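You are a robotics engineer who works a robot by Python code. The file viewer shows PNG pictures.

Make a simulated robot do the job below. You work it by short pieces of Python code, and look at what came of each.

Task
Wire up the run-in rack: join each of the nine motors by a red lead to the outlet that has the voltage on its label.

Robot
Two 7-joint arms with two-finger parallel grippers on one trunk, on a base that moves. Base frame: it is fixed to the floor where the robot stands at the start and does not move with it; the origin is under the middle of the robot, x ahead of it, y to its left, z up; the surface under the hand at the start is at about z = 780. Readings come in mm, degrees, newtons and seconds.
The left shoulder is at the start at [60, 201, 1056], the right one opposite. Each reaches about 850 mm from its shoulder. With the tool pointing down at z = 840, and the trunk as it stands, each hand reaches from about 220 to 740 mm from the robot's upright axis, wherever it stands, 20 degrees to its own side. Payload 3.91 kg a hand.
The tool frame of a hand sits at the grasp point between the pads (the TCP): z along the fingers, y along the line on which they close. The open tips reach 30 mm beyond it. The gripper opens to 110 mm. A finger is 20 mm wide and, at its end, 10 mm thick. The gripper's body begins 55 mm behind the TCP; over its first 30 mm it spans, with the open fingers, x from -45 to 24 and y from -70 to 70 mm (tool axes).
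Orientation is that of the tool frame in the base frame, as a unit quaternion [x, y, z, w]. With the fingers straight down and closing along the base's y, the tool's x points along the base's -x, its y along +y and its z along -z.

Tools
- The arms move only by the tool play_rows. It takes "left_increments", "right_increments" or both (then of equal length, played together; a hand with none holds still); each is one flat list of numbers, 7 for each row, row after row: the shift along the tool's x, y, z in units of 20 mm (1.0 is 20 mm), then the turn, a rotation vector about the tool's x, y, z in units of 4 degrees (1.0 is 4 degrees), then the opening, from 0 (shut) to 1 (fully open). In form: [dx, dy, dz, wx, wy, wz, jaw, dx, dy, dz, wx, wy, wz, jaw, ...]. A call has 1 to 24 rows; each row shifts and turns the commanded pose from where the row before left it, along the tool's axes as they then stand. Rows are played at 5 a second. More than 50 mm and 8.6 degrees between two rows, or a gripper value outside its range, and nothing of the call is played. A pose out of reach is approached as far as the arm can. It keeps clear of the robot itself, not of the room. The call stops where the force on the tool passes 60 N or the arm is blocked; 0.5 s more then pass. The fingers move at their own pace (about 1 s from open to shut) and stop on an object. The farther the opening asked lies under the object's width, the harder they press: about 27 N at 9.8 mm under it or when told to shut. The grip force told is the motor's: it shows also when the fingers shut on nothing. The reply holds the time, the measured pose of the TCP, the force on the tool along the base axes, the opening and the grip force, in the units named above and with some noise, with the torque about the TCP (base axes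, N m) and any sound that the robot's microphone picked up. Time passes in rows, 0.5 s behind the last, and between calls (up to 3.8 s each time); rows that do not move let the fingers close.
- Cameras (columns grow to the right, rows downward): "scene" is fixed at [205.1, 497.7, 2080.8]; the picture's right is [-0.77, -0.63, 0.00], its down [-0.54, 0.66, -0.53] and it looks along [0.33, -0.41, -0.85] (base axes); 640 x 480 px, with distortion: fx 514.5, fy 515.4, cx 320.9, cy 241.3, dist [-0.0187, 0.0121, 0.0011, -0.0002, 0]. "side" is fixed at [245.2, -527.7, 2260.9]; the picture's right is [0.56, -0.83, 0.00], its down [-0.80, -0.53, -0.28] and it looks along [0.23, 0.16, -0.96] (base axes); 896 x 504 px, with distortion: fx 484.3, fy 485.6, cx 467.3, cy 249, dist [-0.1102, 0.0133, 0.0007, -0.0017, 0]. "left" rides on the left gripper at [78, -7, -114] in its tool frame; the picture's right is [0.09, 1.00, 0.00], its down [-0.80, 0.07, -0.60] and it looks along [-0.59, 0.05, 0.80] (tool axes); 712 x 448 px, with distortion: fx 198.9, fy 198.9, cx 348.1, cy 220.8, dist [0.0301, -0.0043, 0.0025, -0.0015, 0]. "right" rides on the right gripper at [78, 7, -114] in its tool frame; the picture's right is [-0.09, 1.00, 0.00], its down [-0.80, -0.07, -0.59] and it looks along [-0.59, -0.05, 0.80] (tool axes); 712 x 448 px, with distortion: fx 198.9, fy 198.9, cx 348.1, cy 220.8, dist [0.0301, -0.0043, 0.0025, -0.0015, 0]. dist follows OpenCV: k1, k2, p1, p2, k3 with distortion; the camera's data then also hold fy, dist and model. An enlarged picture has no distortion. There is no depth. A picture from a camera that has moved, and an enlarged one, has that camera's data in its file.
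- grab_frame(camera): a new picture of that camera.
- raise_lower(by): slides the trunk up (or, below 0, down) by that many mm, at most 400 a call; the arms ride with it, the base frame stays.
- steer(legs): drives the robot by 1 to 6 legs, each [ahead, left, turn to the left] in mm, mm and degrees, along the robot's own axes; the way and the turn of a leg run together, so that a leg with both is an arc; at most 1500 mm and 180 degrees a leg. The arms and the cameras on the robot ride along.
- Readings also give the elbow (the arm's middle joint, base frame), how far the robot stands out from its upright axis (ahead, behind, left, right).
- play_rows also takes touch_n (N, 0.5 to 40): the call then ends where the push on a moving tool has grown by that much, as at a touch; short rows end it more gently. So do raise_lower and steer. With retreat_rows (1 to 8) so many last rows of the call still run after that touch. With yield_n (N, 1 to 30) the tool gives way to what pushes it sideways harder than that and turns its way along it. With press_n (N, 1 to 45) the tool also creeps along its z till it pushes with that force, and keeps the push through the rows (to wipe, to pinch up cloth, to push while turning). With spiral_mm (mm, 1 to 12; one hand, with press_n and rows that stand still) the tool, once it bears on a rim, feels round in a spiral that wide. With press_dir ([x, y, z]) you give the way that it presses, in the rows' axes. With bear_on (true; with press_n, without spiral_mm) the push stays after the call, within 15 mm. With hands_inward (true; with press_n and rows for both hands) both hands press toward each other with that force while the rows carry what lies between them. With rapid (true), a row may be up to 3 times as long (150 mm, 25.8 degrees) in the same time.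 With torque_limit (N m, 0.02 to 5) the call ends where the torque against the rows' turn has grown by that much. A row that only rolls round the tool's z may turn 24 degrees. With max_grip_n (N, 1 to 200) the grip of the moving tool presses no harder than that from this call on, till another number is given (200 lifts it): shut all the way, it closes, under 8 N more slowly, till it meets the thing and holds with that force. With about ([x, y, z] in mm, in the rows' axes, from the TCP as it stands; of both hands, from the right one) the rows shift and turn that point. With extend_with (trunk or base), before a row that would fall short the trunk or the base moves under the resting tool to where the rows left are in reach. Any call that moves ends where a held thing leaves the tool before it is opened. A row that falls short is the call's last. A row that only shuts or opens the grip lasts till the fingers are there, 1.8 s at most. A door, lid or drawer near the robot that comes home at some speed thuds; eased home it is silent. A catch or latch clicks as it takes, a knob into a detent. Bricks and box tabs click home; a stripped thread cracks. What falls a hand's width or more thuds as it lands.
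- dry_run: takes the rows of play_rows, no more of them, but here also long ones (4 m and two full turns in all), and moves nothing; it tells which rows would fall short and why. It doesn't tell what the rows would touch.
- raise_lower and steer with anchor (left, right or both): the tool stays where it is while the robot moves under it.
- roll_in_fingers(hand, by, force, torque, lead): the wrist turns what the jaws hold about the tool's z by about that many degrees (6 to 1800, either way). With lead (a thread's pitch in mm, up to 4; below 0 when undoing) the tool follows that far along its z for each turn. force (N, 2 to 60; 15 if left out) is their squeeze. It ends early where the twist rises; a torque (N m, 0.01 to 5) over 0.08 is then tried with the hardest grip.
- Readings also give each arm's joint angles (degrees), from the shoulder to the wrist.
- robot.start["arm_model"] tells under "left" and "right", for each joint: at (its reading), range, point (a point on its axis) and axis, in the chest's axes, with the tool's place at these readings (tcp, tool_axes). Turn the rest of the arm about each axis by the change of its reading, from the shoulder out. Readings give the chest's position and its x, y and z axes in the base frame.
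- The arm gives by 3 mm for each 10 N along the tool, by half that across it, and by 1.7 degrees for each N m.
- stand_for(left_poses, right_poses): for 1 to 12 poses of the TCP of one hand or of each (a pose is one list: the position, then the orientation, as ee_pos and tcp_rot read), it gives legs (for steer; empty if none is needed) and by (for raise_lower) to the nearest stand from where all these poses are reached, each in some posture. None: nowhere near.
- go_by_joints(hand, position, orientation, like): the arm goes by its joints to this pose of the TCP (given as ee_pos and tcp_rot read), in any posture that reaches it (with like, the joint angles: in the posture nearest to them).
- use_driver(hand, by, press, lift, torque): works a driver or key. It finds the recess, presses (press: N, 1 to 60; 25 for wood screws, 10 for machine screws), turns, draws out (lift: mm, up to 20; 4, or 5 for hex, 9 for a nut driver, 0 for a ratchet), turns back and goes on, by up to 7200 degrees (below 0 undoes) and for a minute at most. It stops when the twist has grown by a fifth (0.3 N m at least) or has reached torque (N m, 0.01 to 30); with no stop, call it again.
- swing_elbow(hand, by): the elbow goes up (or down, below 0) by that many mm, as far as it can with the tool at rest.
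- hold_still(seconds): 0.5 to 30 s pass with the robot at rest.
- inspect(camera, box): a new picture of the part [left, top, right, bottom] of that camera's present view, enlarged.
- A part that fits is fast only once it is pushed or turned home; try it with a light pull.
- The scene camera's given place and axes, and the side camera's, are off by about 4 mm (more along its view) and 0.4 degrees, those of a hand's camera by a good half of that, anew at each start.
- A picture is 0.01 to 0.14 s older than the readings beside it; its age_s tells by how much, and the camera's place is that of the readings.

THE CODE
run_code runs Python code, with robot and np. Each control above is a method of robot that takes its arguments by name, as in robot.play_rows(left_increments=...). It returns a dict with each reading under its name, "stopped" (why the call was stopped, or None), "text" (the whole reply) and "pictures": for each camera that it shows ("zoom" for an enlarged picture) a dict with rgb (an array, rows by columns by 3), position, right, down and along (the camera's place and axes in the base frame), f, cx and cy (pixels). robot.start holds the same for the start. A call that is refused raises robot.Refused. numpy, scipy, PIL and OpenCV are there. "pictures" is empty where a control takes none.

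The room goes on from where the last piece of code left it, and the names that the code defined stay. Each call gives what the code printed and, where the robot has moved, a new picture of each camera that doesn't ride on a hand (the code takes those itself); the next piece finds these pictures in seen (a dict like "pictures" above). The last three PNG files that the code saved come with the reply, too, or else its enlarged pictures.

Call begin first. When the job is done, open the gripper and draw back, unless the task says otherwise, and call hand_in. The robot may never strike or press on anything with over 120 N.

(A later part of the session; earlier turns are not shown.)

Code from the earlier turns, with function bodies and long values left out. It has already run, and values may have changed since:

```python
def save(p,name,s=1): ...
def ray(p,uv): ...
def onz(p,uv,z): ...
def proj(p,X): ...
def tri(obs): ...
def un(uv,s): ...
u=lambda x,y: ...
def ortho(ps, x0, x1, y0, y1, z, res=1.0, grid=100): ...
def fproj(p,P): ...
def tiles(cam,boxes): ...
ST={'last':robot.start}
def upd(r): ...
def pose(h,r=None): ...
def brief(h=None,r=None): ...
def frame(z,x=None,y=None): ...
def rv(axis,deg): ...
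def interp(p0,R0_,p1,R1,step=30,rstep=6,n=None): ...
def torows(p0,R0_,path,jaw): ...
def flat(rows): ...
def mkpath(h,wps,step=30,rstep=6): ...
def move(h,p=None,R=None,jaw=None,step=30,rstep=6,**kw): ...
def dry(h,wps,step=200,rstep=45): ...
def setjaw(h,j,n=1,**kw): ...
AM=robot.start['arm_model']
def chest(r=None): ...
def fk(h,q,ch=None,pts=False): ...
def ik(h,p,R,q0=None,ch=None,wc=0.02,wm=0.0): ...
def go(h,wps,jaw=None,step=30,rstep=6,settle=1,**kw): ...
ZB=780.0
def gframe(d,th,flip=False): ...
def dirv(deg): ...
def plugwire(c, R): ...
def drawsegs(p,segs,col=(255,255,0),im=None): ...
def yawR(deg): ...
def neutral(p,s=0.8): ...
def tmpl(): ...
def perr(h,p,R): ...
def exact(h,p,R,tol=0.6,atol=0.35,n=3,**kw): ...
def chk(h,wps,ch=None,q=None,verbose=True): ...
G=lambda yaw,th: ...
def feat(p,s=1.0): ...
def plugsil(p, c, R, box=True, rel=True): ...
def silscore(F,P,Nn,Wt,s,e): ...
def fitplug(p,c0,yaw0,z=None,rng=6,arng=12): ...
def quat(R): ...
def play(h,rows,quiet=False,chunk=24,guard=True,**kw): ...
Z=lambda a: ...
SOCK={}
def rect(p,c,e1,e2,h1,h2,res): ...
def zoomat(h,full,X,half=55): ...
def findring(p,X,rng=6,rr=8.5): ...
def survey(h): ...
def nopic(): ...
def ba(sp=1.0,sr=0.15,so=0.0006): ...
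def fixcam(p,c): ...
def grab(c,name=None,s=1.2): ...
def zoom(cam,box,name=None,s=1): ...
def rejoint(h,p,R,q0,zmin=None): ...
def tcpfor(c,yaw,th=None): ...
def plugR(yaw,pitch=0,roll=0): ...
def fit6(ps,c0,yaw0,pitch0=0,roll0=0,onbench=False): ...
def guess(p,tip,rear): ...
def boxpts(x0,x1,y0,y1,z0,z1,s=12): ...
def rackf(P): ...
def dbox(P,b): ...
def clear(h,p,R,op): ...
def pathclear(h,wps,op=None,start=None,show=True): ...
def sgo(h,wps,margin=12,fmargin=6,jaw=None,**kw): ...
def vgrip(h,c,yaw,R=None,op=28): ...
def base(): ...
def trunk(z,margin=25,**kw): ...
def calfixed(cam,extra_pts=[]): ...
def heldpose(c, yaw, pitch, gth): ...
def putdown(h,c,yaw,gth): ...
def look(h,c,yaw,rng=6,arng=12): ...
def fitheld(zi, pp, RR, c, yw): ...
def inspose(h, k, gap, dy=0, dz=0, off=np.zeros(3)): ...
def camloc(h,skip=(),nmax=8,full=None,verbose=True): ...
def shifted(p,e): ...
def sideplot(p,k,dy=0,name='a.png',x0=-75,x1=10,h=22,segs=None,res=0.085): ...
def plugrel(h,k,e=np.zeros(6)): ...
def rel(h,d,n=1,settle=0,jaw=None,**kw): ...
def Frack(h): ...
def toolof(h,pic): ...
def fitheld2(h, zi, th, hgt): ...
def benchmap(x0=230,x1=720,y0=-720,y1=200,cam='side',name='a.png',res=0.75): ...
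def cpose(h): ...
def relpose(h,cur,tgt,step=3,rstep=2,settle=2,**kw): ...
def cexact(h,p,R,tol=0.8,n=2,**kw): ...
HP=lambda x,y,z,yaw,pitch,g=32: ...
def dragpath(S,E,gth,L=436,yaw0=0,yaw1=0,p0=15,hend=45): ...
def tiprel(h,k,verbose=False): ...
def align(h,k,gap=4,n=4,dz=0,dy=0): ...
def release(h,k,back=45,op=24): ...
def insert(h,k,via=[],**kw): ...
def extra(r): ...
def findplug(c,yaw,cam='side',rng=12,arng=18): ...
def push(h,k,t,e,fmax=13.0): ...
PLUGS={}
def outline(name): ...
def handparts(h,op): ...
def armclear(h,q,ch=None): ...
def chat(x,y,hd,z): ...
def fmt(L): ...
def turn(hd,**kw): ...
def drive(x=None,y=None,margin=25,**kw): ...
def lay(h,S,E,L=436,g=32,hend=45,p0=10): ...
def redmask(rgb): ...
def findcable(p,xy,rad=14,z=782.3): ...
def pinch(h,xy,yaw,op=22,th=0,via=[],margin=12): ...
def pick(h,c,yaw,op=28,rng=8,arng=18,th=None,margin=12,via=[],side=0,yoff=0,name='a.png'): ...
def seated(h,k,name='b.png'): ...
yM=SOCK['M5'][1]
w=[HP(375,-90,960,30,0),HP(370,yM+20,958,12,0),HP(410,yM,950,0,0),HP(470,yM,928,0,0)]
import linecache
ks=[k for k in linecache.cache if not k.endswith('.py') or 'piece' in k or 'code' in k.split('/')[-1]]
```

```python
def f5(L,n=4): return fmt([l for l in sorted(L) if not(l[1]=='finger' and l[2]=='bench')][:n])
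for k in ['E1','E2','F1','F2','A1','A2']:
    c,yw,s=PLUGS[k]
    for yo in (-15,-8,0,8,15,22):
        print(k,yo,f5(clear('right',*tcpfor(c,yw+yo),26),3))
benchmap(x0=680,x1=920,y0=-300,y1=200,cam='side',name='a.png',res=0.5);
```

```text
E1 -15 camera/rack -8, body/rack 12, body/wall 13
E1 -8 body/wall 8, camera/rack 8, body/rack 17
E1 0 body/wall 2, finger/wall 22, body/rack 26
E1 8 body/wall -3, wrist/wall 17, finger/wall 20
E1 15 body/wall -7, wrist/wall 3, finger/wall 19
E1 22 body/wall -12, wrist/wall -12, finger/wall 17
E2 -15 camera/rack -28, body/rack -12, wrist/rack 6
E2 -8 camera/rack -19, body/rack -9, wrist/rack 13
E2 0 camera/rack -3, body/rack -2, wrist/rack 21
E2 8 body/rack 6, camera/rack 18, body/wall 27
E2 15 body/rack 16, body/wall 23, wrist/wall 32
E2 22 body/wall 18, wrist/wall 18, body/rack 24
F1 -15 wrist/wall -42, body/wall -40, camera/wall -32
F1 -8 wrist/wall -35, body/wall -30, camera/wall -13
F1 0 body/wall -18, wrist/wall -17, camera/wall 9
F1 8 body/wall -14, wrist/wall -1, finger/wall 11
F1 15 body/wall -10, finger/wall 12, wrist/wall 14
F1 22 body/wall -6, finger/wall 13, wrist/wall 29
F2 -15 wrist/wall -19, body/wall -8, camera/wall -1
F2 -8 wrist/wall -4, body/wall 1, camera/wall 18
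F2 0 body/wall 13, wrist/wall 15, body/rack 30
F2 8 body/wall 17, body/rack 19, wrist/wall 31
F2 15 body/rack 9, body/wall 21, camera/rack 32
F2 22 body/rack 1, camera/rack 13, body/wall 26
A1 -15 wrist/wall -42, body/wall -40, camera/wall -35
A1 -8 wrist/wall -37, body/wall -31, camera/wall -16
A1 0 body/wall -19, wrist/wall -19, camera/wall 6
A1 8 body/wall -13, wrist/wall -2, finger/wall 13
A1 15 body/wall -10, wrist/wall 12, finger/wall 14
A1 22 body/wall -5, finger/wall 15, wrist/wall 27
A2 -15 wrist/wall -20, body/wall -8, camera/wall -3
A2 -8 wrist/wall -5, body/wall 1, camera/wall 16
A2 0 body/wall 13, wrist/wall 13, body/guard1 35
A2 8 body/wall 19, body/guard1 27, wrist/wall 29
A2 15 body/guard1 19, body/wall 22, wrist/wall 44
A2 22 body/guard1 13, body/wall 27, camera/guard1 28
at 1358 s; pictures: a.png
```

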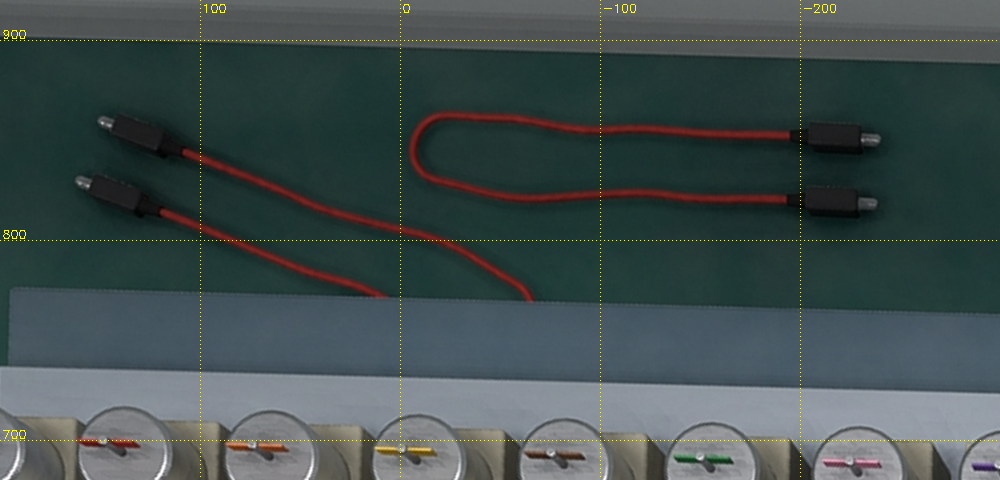

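```python
c,yw,s=PLUGS['E2']; p,R=tcpfor(c,yw+13)
print(chest(), base())
b=base(); ch0=chest(); off=ch0[0][:2]-b[:2]; print(off)
q0=np.array([85,58,2,53,38,50,-104.])
for bx in (-40,0,20):
  for by in (-60,20,100):
    for tz in (1140,):
        ch=chat(bx+off[0],by+off[1],90,tz)
        q,e,m=ik('right',p,R,q0=q0,ch=ch,wm=0.3)
        print(bx,by,tz,np.round(q),'e %.1f m %.0f'%(e,m),fmt(armclear('right',q,ch)))
print(AM['right']['range'])
c,yw,s=PLUGS['F2']; p,R=tcpfor(c,yw+4)
q0=np.array([85,58,2,53,-38,50,100.])
for bx in (0,20):
  for by in (-250,-150,-50):
        ch=chat(bx+off[0],by+off[1],90,1140)
        q,e,m=ik('right',p,R,q0=q0,ch=ch,wm=0.3)
        print('F',bx,by,np.round(q),'e %.1f m %.0f'%(e,m),fmt(armclear('right',q,ch)))
```

```text
(array([-299.8,  -46.4, 1137.8]), array([[ 0., -1.,  0.],
       [ 1.,  0.,  0.],
       [-0.,  0.,  1.]])) [-302.   -48.    89.7]
[2.2 1.6]
-40 -60 1140 [ 88.  83.  -2.   2.  35.  71. -90.] e 5.6 m 0 forearm/motors -22, forearm/blocks 27
-40 20 1140 [ 95.  83.  -1.   2.  36.  74. -96.] e 7.3 m 0 forearm/motors -22, forearm/blocks 27
-40 100 1140 [ 102.   83.   -2.    2.   39.   76. -101.] e 15.3 m 0 forearm/motors -23, forearm/blocks 26
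0 -60 1140 [  88.   68.   -0.   35.   38.   57. -101.] e 0.0 m 33 forearm/motors 21, forearm/wall 47
0 20 1140 [  96.   68.   -0.   33.   39.   63. -107.] e 0.0 m 31 forearm/motors 19, forearm/wall 47
0 100 1140 [ 102.   73.   -6.   24.   45.   72. -111.] e 0.0 m 22 forearm/motors 8, forearm/wall 47
20 -60 1140 [  89.   63.    1.   45.   39.   53. -105.] e 0.0 m 40 forearm/motors 32, forearm/wall 47
20 20 1140 [  96.   64.    0.   44.   41.   58. -111.] e 0.0 m 33 forearm/motors 31, forearm/wall 47
20 100 1140 [ 102.   67.   -4.   37.   45.   66. -116.] e 0.0 m 27 forearm/motors 24, forearm/wall 47
[[-129.0, 129.0], [-84.0, 118.0], [-147.0, 147.0], [2.0, 152.0], [-164.0, 164.0], [-115.0, 115.0], [-172.0, 172.0]]
F 0 -250 [ 81.  74.  -1.  22. -36.  72. 110.] e 0.0 m 20 forearm/motors 12, forearm/wall 33
F 0 -150 [ 90.  71.  -1.  28. -35.  64. 104.] e 0.0 m 26 forearm/motors 19, forearm/wall 33
F 0 -50 [100.  74.   1.  21. -33.  63.  94.] e 0.0 m 19 forearm/motors 10, forearm/wall 33
F 20 -250 [ 80.  68.  -3.  36. -35.  66. 115.] e 0.0 m 34 forearm/motors 30, forearm/wall 33
F 20 -150 [ 89.  66.  -3.  40. -35.  59. 108.] e 0.0 m 38 forearm/wall 33, forearm/motors 34
F 20 -50 [ 98.  68.  -5.  35. -30.  55.  97.] e 0.0 m 31 forearm/motors 29, forearm/wall 33
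at 1358 s; pictures: none, as the robot has not moved
```

```python
sgo('right',[(np.array([470,-20,1090.]),G(40,25)),(np.array([470,90,1090.]),G(78,30))],chunk=12)
drive(y=0); drive(x=18); brief('right')
c,yw,s=PLUGS['E2']
sgo('right',[tcpfor(c+[0,0,170],yw+13)],jaw=25/110,step=15); brief('right')
print(fmt(armclear('right',ST['last']['right_joint angles'])), chest()[0])
sgo('right',[tcpfor(c+[0,0,90],yw+13)],step=15); brief('right')
print(fmt(armclear('right',ST['last']['right_joint angles'])), chest()[0])
q,e,m=ik('right',*tcpfor(c,yw+13)); print(np.round(q),e,fmt(armclear('right',q)))
grab('right','a.png');
```

```text
base [-303.8, -0.8, 89.9] 
base [16.6, 2.5, 89.7] 
right t=1365 p [ 785.3  134.6 1089.3] z [ 0.11   0.487 -0.866] x [-0.177 -0.848 -0.5  ] F [0.3 0.  0.8] open 24.2 grip 0.0 q [ 84  28 -15  62  41  72 -96] stop: None
right t=1370 p [820.2 126.1 980.6] z [ 0.074  0.529 -0.845] x [-0.125 -0.836 -0.534] F [ 0.7  0.6 -0.9] open 25.2 grip 0.0 q [  89   44  -11   51   45   70 -104] stop: None
forearm/wall 46, forearm/motors 157 [  17.8    2.4 1139. ]
right t=1374 p [819.7 126.5 901.9] z [ 0.079  0.523 -0.849] x [-0.121 -0.84  -0.529] F [ 0.  -0.9 -0.2] open 25.2 grip 0.0 q [  90   52   -9   50   46   63 -109] stop: None
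forearm/wall 47, forearm/motors 96 [  17.9    2.5 1139. ]
[  91.   64.   -8.   43.   48.   59. -111.] 0.00011024111855324815 forearm/motors 29, forearm/wall 47
at 1374 s; pictures: scene, side, a.png
```

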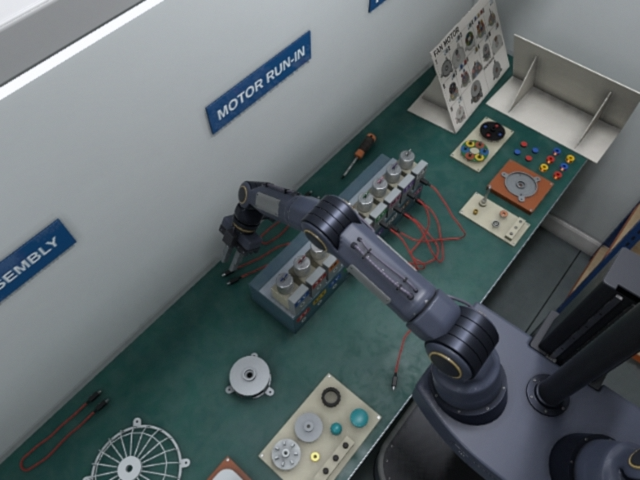

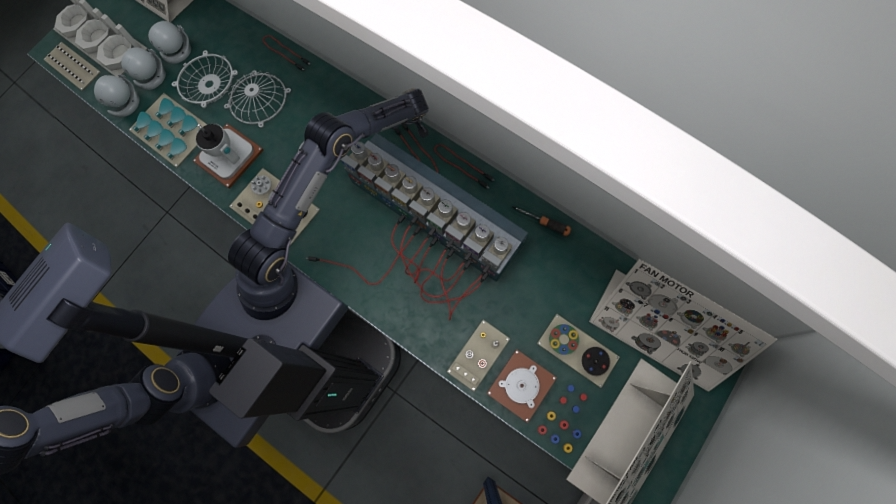

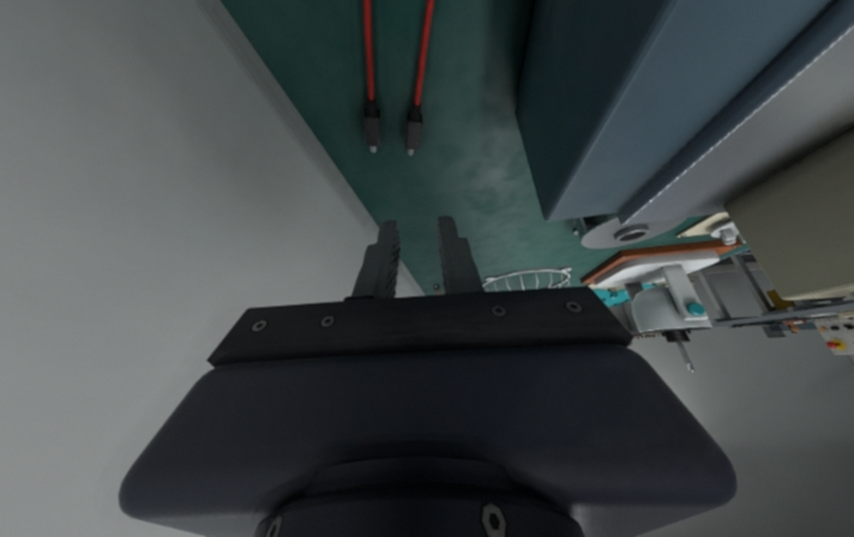

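```python
c,yw=pick('right',c,yw,op=25,rng=5,arng=5,yoff=14,margin=11)
print(fmt(armclear('right',ST['last']['right_joint angles'])))
```

```text
plug [822.4 142.1 785.8] 69.9 0.62
touch tcp z 810.6
opening 11.2 held [-0.5 -0.1 30. ] fit 0.59 [ 1.3 -0.1] q [  91.   62.   -7.   45.   46.   61. -112.]
forearm/motors 43, forearm/wall 46
at 1387 s; pictures: scene, side, a.png
```

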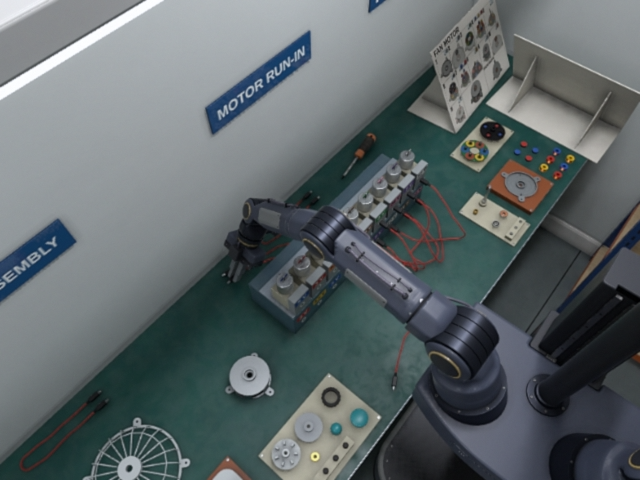

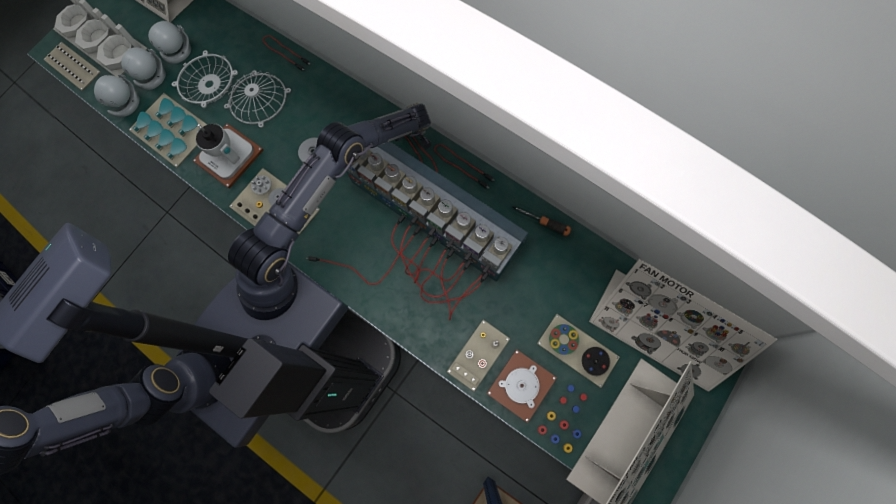

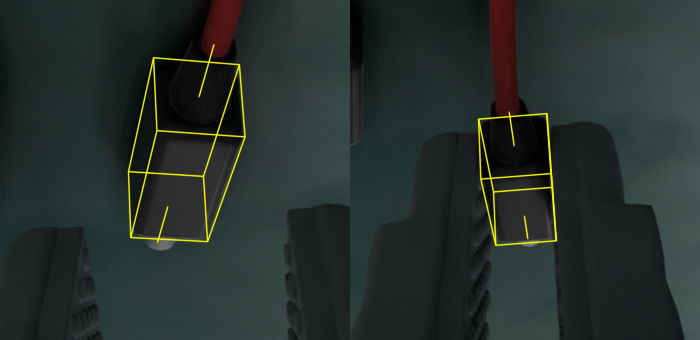

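```python
wps=[HP(821,160,860,83,0),HP(812,230,950,78,0),HP(800,280,1080,52,0),HP(790,290,1200,22,2),HP(785,300,1305,0,6)]
chk('right',wps); sgo('right',wps,step=14,rstep=4,chunk=10); brief('right')
upd(robot.hold_still(seconds=2))
zoom('scene',[120,170,340,380],'c.png',1.1);
```

```text
margin 39 at 0/12 [  90.   58.   -8.   47.   47.   61. -111.] end [ 18.  21. -56.  46.  -5.  68.  26.]
right t=1412 p [ 768.4  300.1 1331.7] z [ 0.617 -0.001 -0.787] x [-0.787 -0.003 -0.617] F [ 0.2  0.  -0.4] open 11.1 grip 26.7 q [ 21  20 -49  45 -10  68  27] stop: None
at 1414 s; pictures: scene, side, c.png
```

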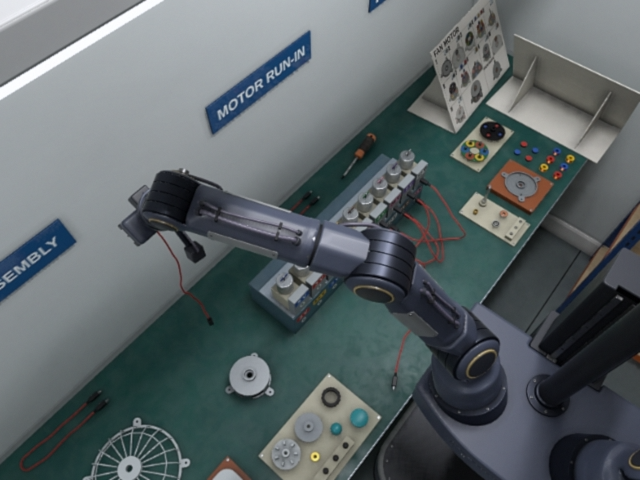

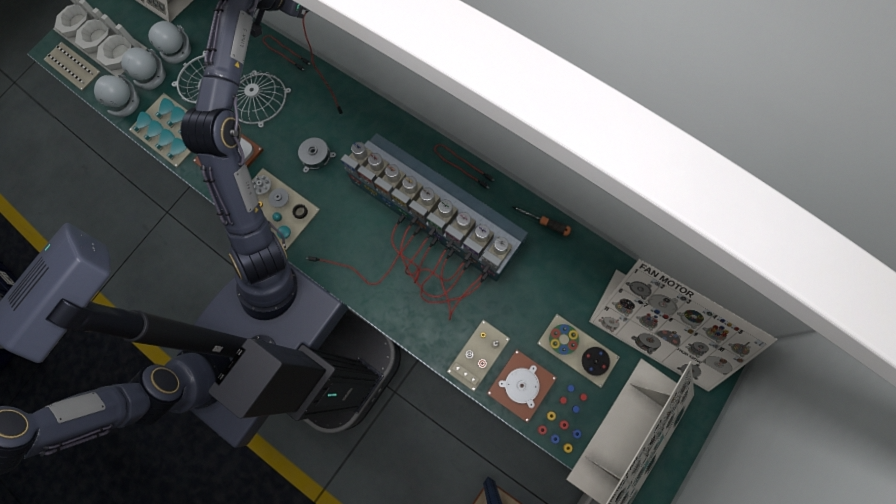

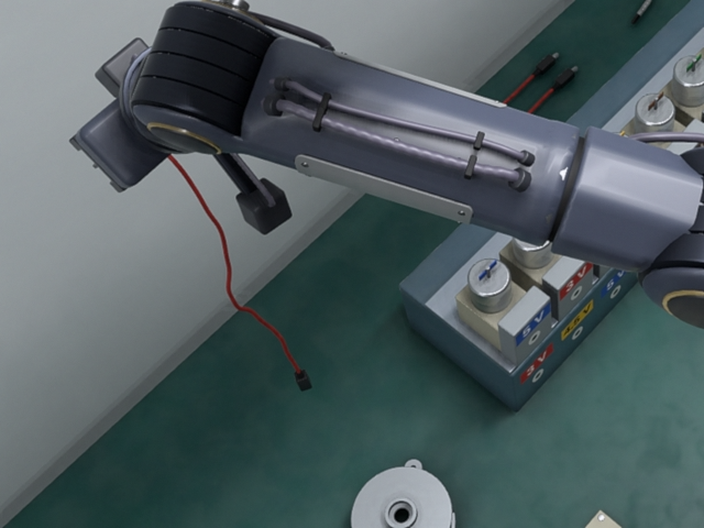

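```python
drive(y=105); drive(x=-300); brief('right')
sgo('right',[HP(538,390,1290,0,8)])
print(dry('right',dragpath((538,388),(515,-74),32,p0=10)))
upd(robot.hold_still(seconds=3))
f1=grab('scene'); f2=grab('side')
z1=zoomat('scene',f1,np.array([488,390,850.]),120); z2=zoomat('side',f2,np.array([488,390,850.]),120)
save(z1,'a.png'); save(z2,'b.png')
```

```text
base [17.9, 101.7, 89.6] 
base [-299.2, 102.3, 89.3] 
right t=1418 p [ 450.1  397.2 1331.4] z [ 0.617 -0.002 -0.787] x [-0.787 -0.001 -0.617] F [ 0.  -0.3 -0.1] open 11.1 grip 26.7 q [ 21  20 -49  45 -10  68  27] stop: None
every row is in reach
at 1424 s; pictures: scene, side, a.png, b.png
```

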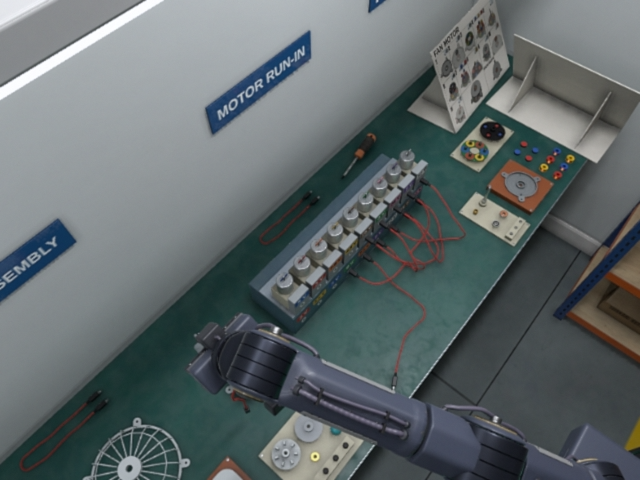

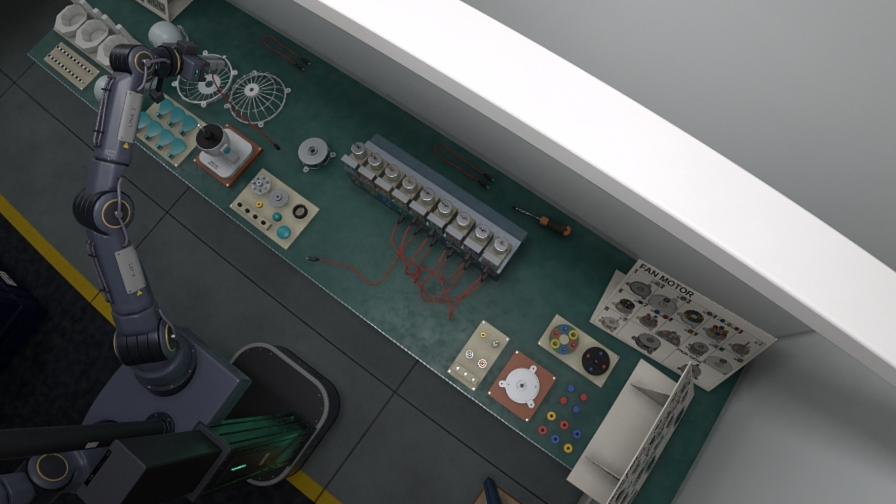

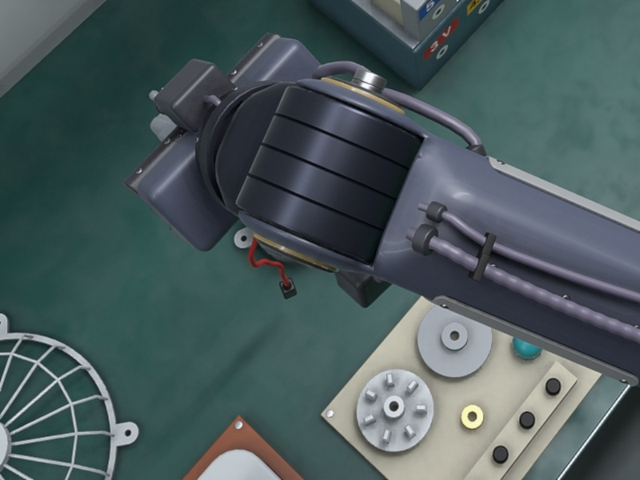

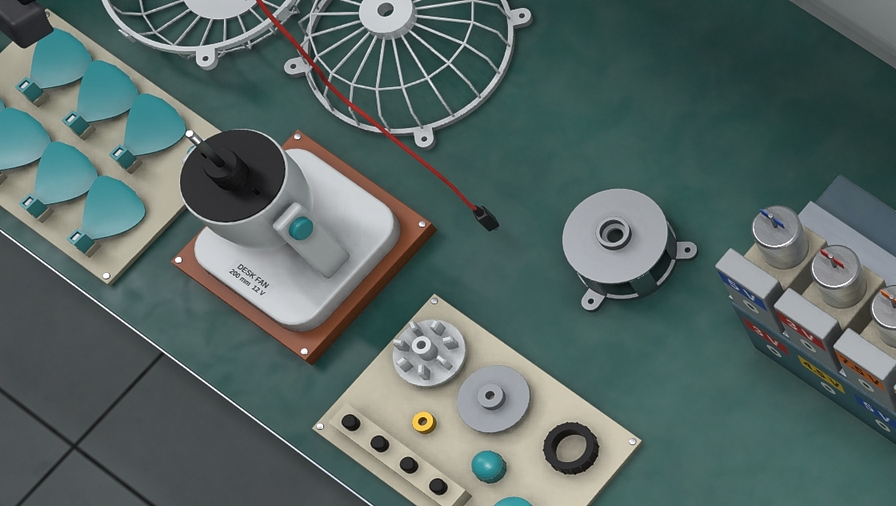

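```python
X,res=tri([(z1,(289,289)),(z2,(486,218))]); print(X,res)
dx=X[0]-538; dy=X[1]-390
S=(484-dx,435-dy); E=(512,SOCK['O2'][1]); print(S,E)
print(dry('right',[HP(S[0],S[1],ZB+436+45,0,10)]+dragpath(S,E,32,p0=10)))
```

```text
[525.6 386.8 882. ] [0.2 0.2]
(np.float64(496.43902197353043), np.float64(438.24798525103)) (512, np.float64(-10.456146791590129))
every row is in reach
at 1427 s; pictures: scene, side
```

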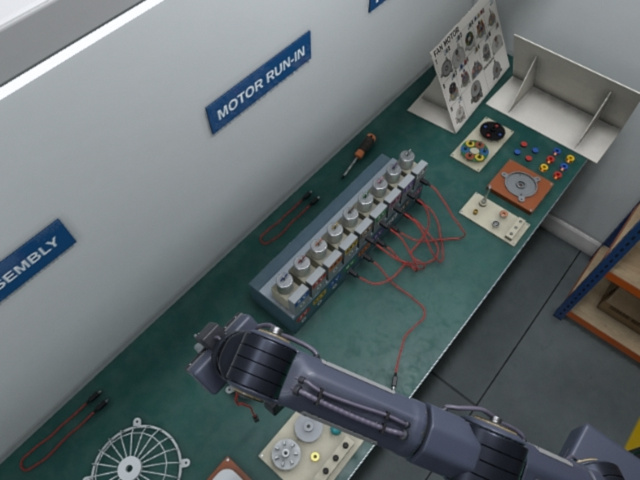

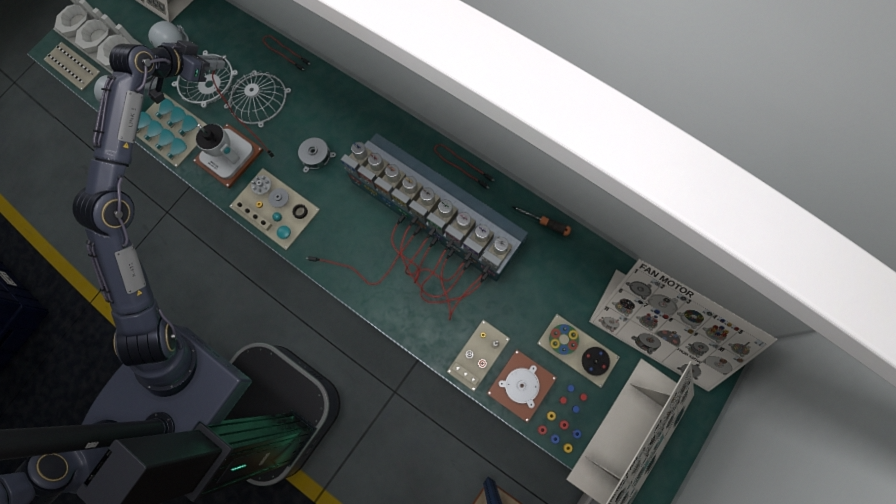

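```python
sgo('right',[HP(535,435,1285,0,10)],step=8)
upd(robot.hold_still(seconds=10))
ims=[]
for i in range(4):
    z2=zoom('side',[235,105,315,185]); ims.append(z2['rgb'][::2,::2]); upd(robot.hold_still(seconds=0.5))
print(ims[0].shape)
save(np.concatenate(ims,1),'b.png')
f1=grab('scene'); z1=zoomat('scene',f1,np.array([488,435,850.]),100); z2=zoom('side',[235,105,315,185]); save(z1,'a.png'); save(z2,'c.png')
```

```text
(253, 448, 3)
at 1441 s; pictures: scene, side, b.png, a.png, c.png
```

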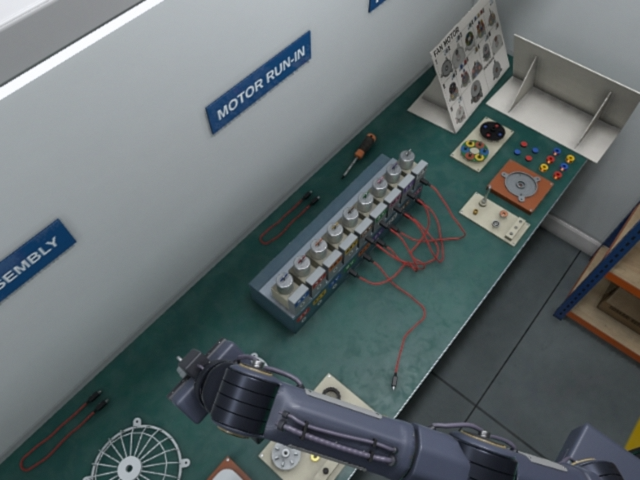

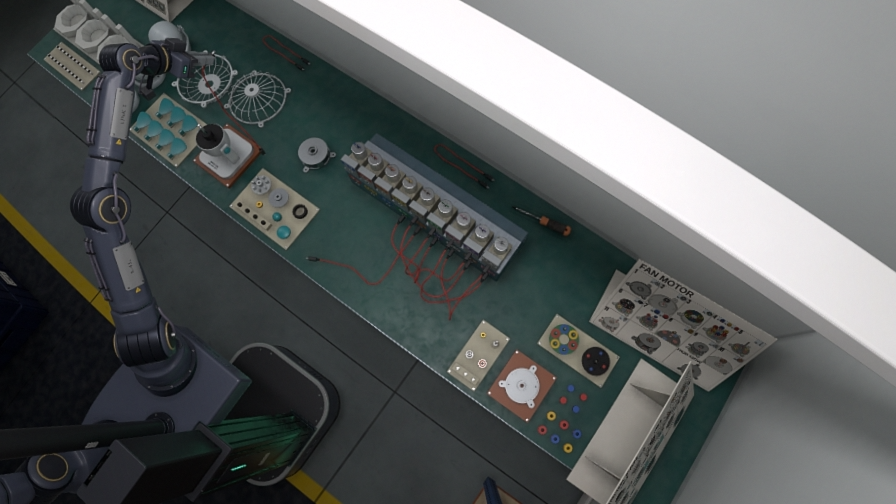

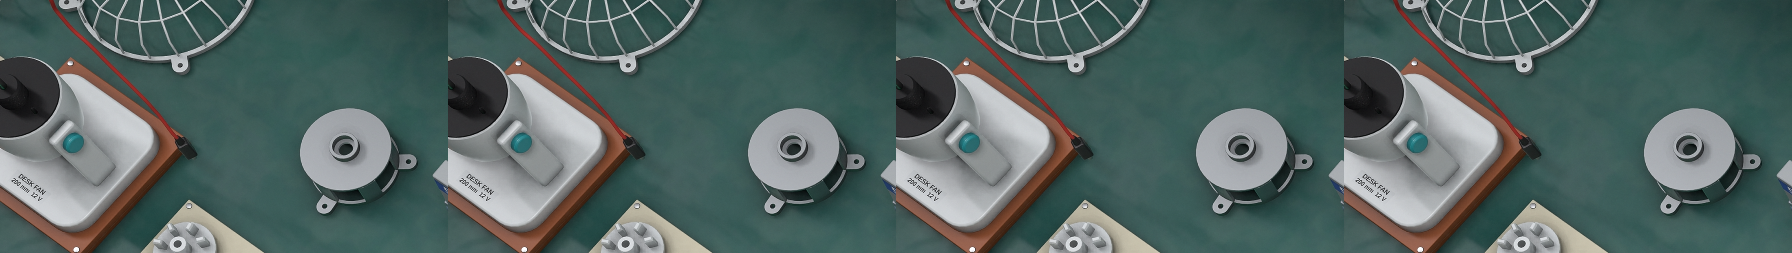

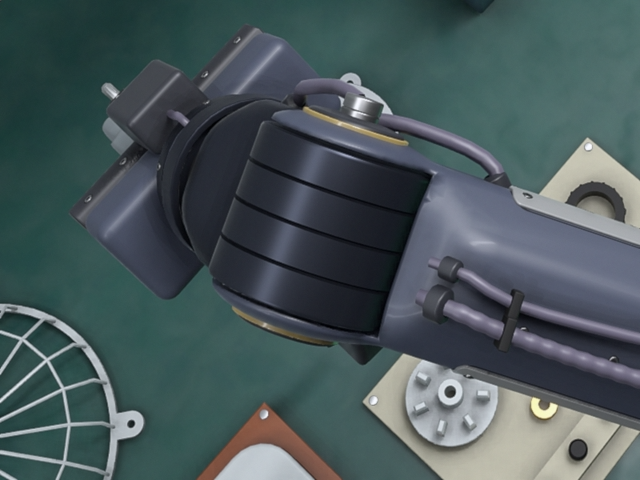

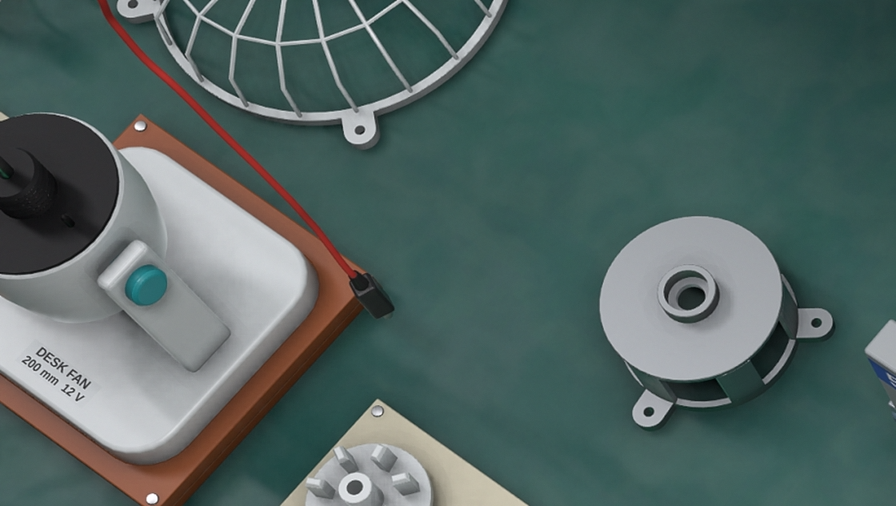

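```python
X=onz(z2,(372,296),866); print(X)
S=(535+np.clip(487-X[0],-15,15),435); print(S)
lay('right',S,E)
benchmap(y0=-300,y1=480,name='a.png',cam='scene');
```

```text
[487.9 428.4 866. ]
(np.float64(534.138718661404), 435)
margin 31 at 14/15 [ 98.  50. -18.  72.  79.  25. -80.] end [ 98.  50. -18.  72.  79.  25. -80.]
right t=1460 p [496.2  -7.2 848.7] z [ 0.531  0.004 -0.848] x [-0.848  0.001 -0.531] F [ 0.4 -1.4 -0.1] open 11.1 grip 26.6 q [110  50   2  72  58  16 -70] stop: None
at 1460 s; pictures: scene, side, c.png, a.png
```

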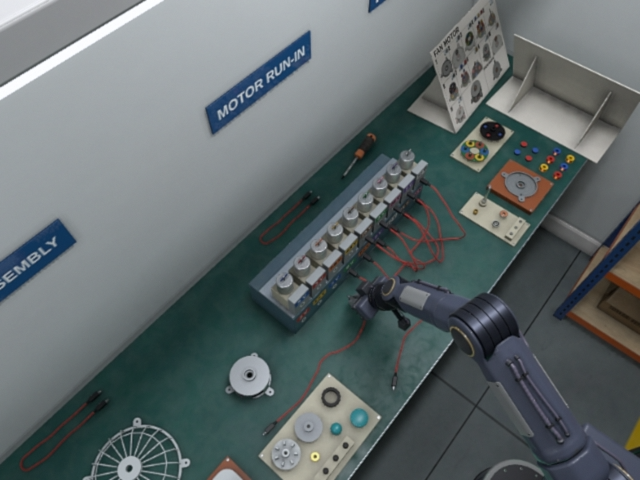

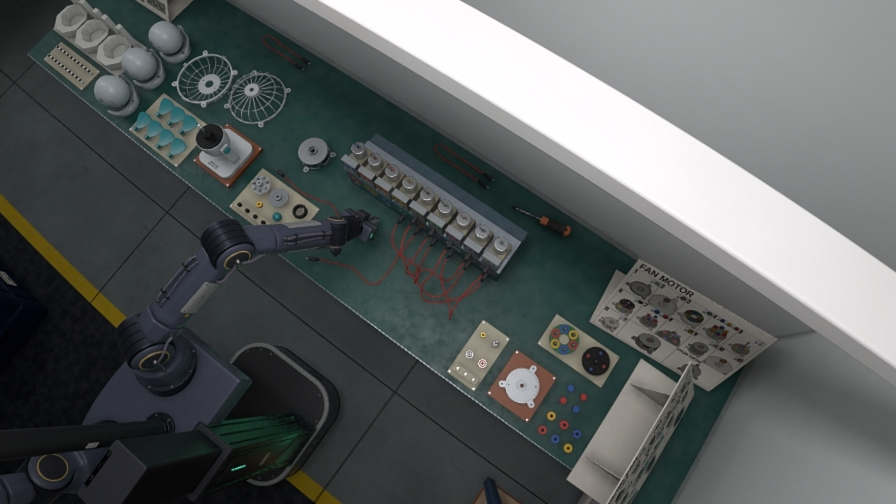

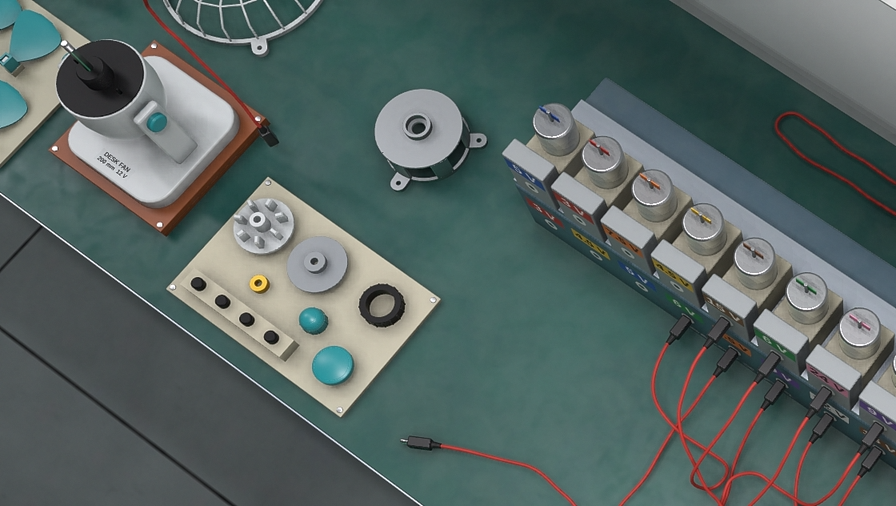

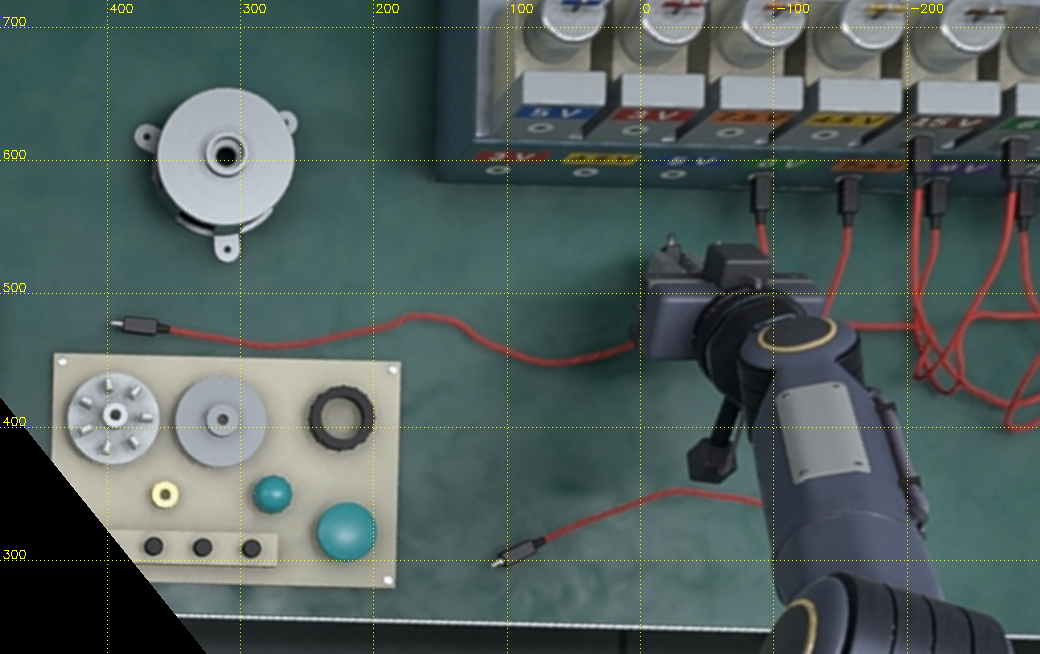

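```python
insert('right','O2')
sgo('right',[([470,-5,980],G(0,20)),([400,20,1020],G(55,22))],chunk=12)
c,yw,s=findplug((304,92),118,'scene')
benchmap(y0=-300,y1=480,name='a.png',cam='scene');
```

```text
tip [-9.7  1.1 -1.1] ang [-0.  -0.2] rings 2
  tip [-4.6 -0.5  0. ] ang [-0.1 -0. ] rings 2
  push 1.1:-1,3,-0 1.4:-2,3,0 2.7:-3,2,-1 4.6:-5,1,-2 4.8:-7,3,-1 6.1:-9,2,-1 6.9:-8,3,-1 SNAP 9.3:-8,2,-2 8.8:-10,3,0 10.1:-13,3,-0
  pull test [ 3.8 -0.9 -3.9]
  scene sees [304.4  92.9 785.8] 116.7 0.57
at 1484 s; pictures: scene, side, b.png, a.png
```

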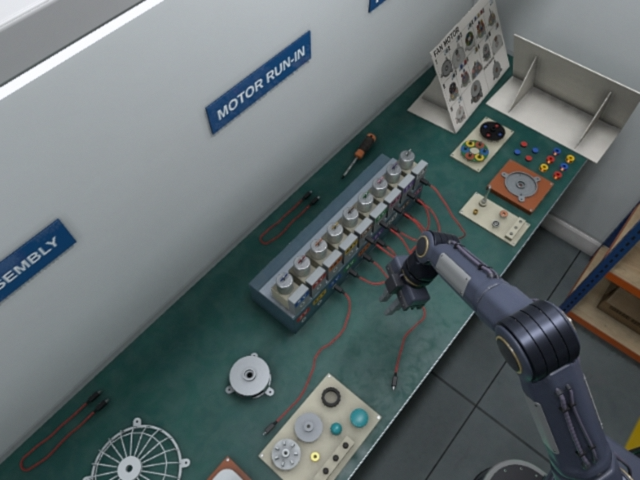

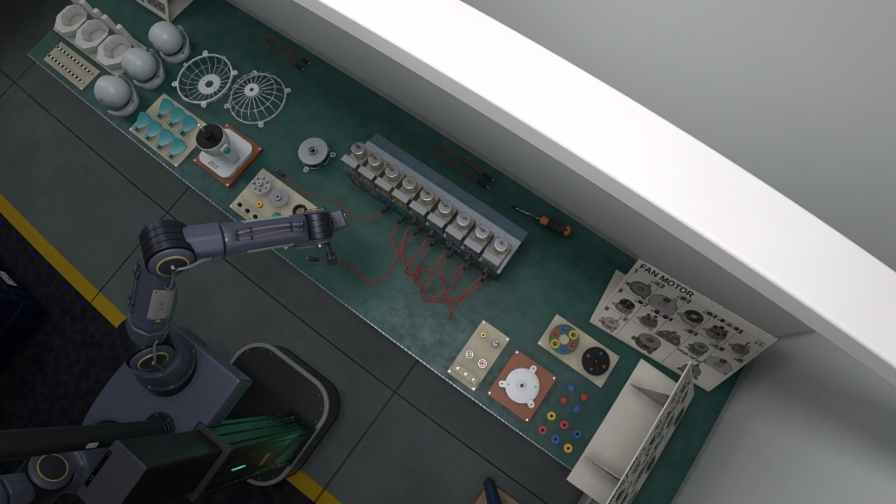

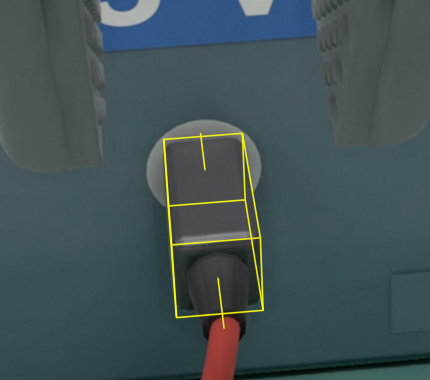

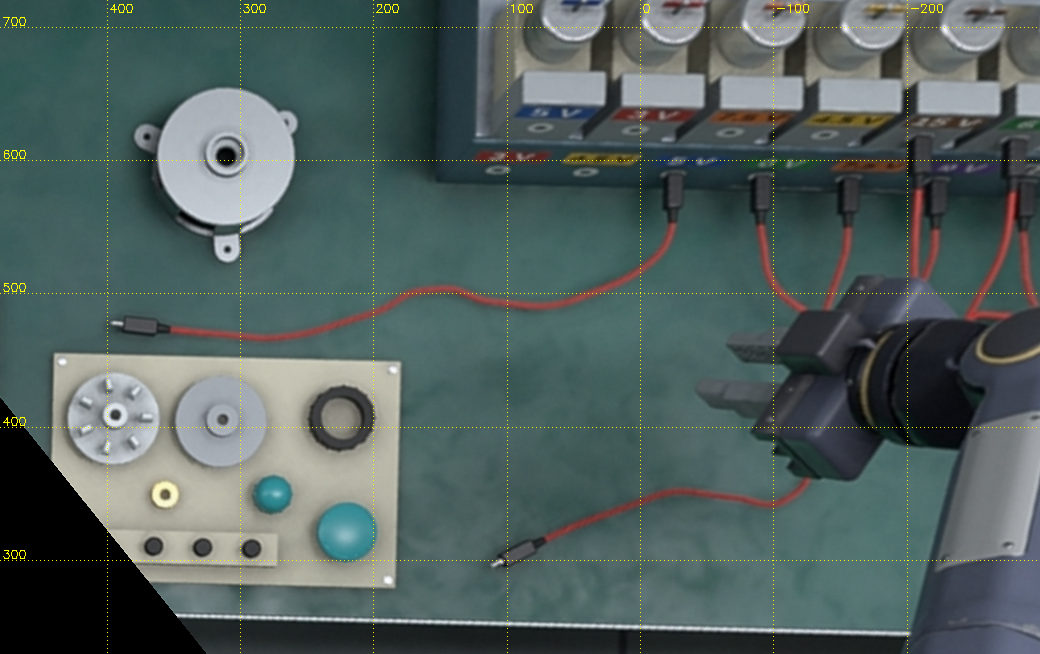

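```python
drive(x=-320,y=20)
c,yw=pick('right',c,yw,rng=4,arng=6,via=[([340,50,950],G(100,30))])
yM=SOCK['M2'][1]
wps=[HP(312,76,865,110,0),HP(335,35,930,65,0),HP(362,yM+12,958,15,0),HP(410,yM,950,0,0),HP(470,yM,925,0,0)]
chk('right',wps); sgo('right',wps,step=16,rstep=4,chunk=12); brief('right')
grab('right','b.png');
```

```text
base [-322.4, 24.1, 89.5] 
plug [304.7  95.6 785.8] 116.7 0.61
touch tcp z 810.1
opening 10.8 held [-0.7 -0.1 30.2] fit 0.59 [ 1.6 -0.1] q [ 105.   49.    7.   77.   28.   58. -148.]
margin 23 at 0/12 [ 106.   45.    5.   80.   30.   60. -147.] end [ 76.  36. -38.  86.  77.  28. -69.]
right t=1508 p [455.9  -9.2 951.1] z [ 0.529 -0.    -0.849] x [-0.849 -0.006 -0.529] F [-0.8 -0.1 -0.4] open 10.7 grip 26.9 q [ 90  32 -15  86  57  19 -58] stop: None
at 1508 s; pictures: scene, side, a.png, b.png
```

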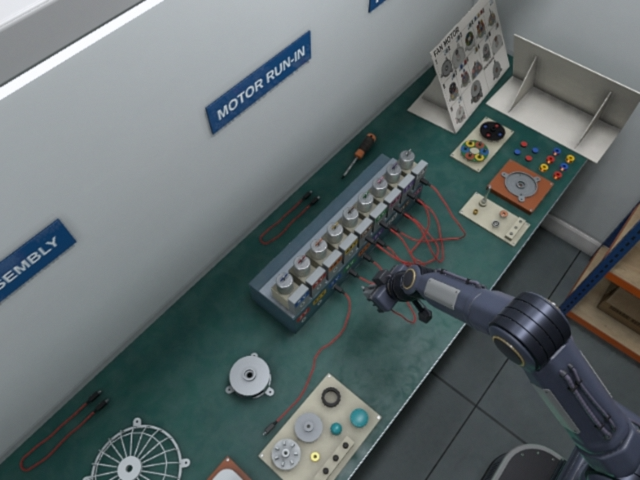

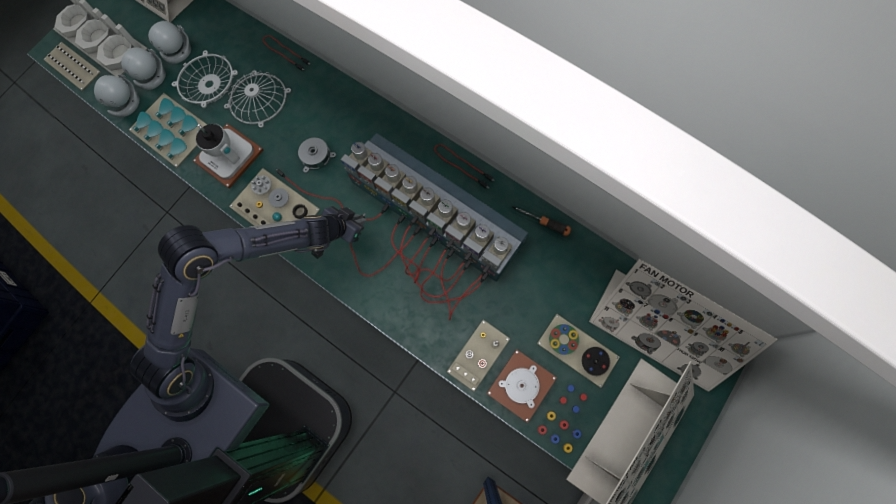

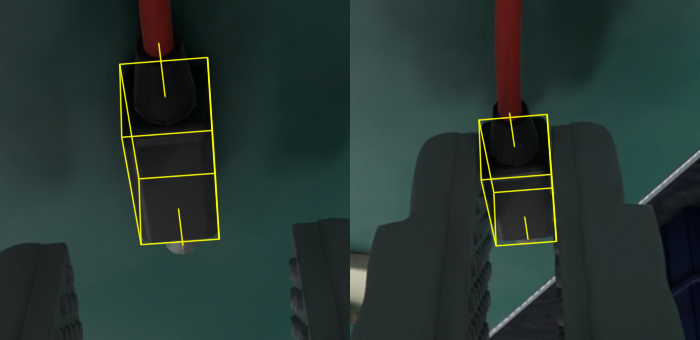

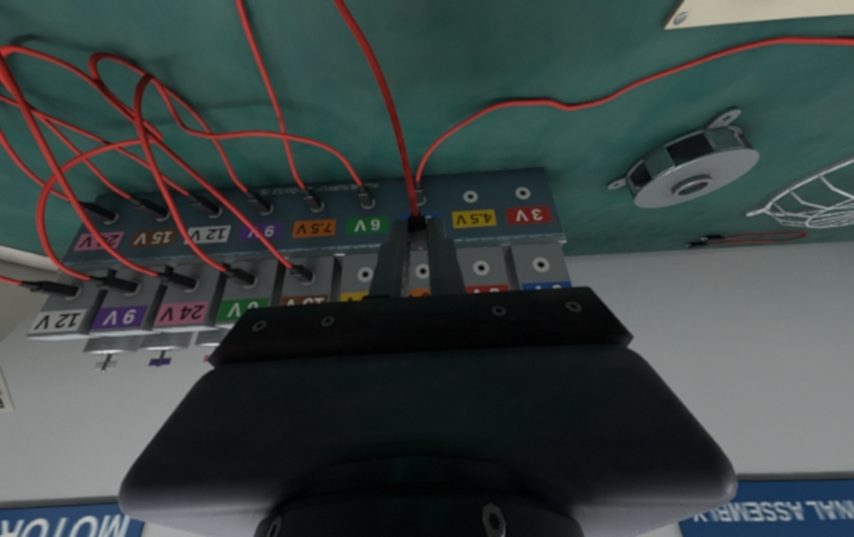

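```python
insert('right','M2')
sgo('right',[([480,yM,1040],G(0,20)),([470,150,1050],G(45,22))],chunk=12)
c,yw,s=findplug((476,374),86,'scene')
benchmap(y0=-450,y1=480,name='a.png',cam='side');
```

```text
tip [-9.5 -1.7  0.8] ang [-0.4 -0.1] rings 5
  tip [-4.4 -0.1 -0.3] ang [0.1 0.2] rings 5
  > stopped in row 6 (right hand): the force on the tool changed by as much as was asked; the commanded pose now lies on the row's line, as far along as the tool got
  push 0.2:-1,1,1 2.5:-1,-2,-0 2.5:-3,1,0 4.5:-2,0,0 4.8:-6,-0,1 5.3:-8,-1,0 5.5:-10,1,1 8.2:-8,1,-0 SNAP 9.7:-8,1,-1 10.4:-11,1,1 10.5:-14,0,3
  pull test [ 1.9 -1.7 -2.9]
  scene sees [474.9 375.5 785.8] 83.4 0.64
at 1534 s; pictures: scene, side, b.png, a.png
```

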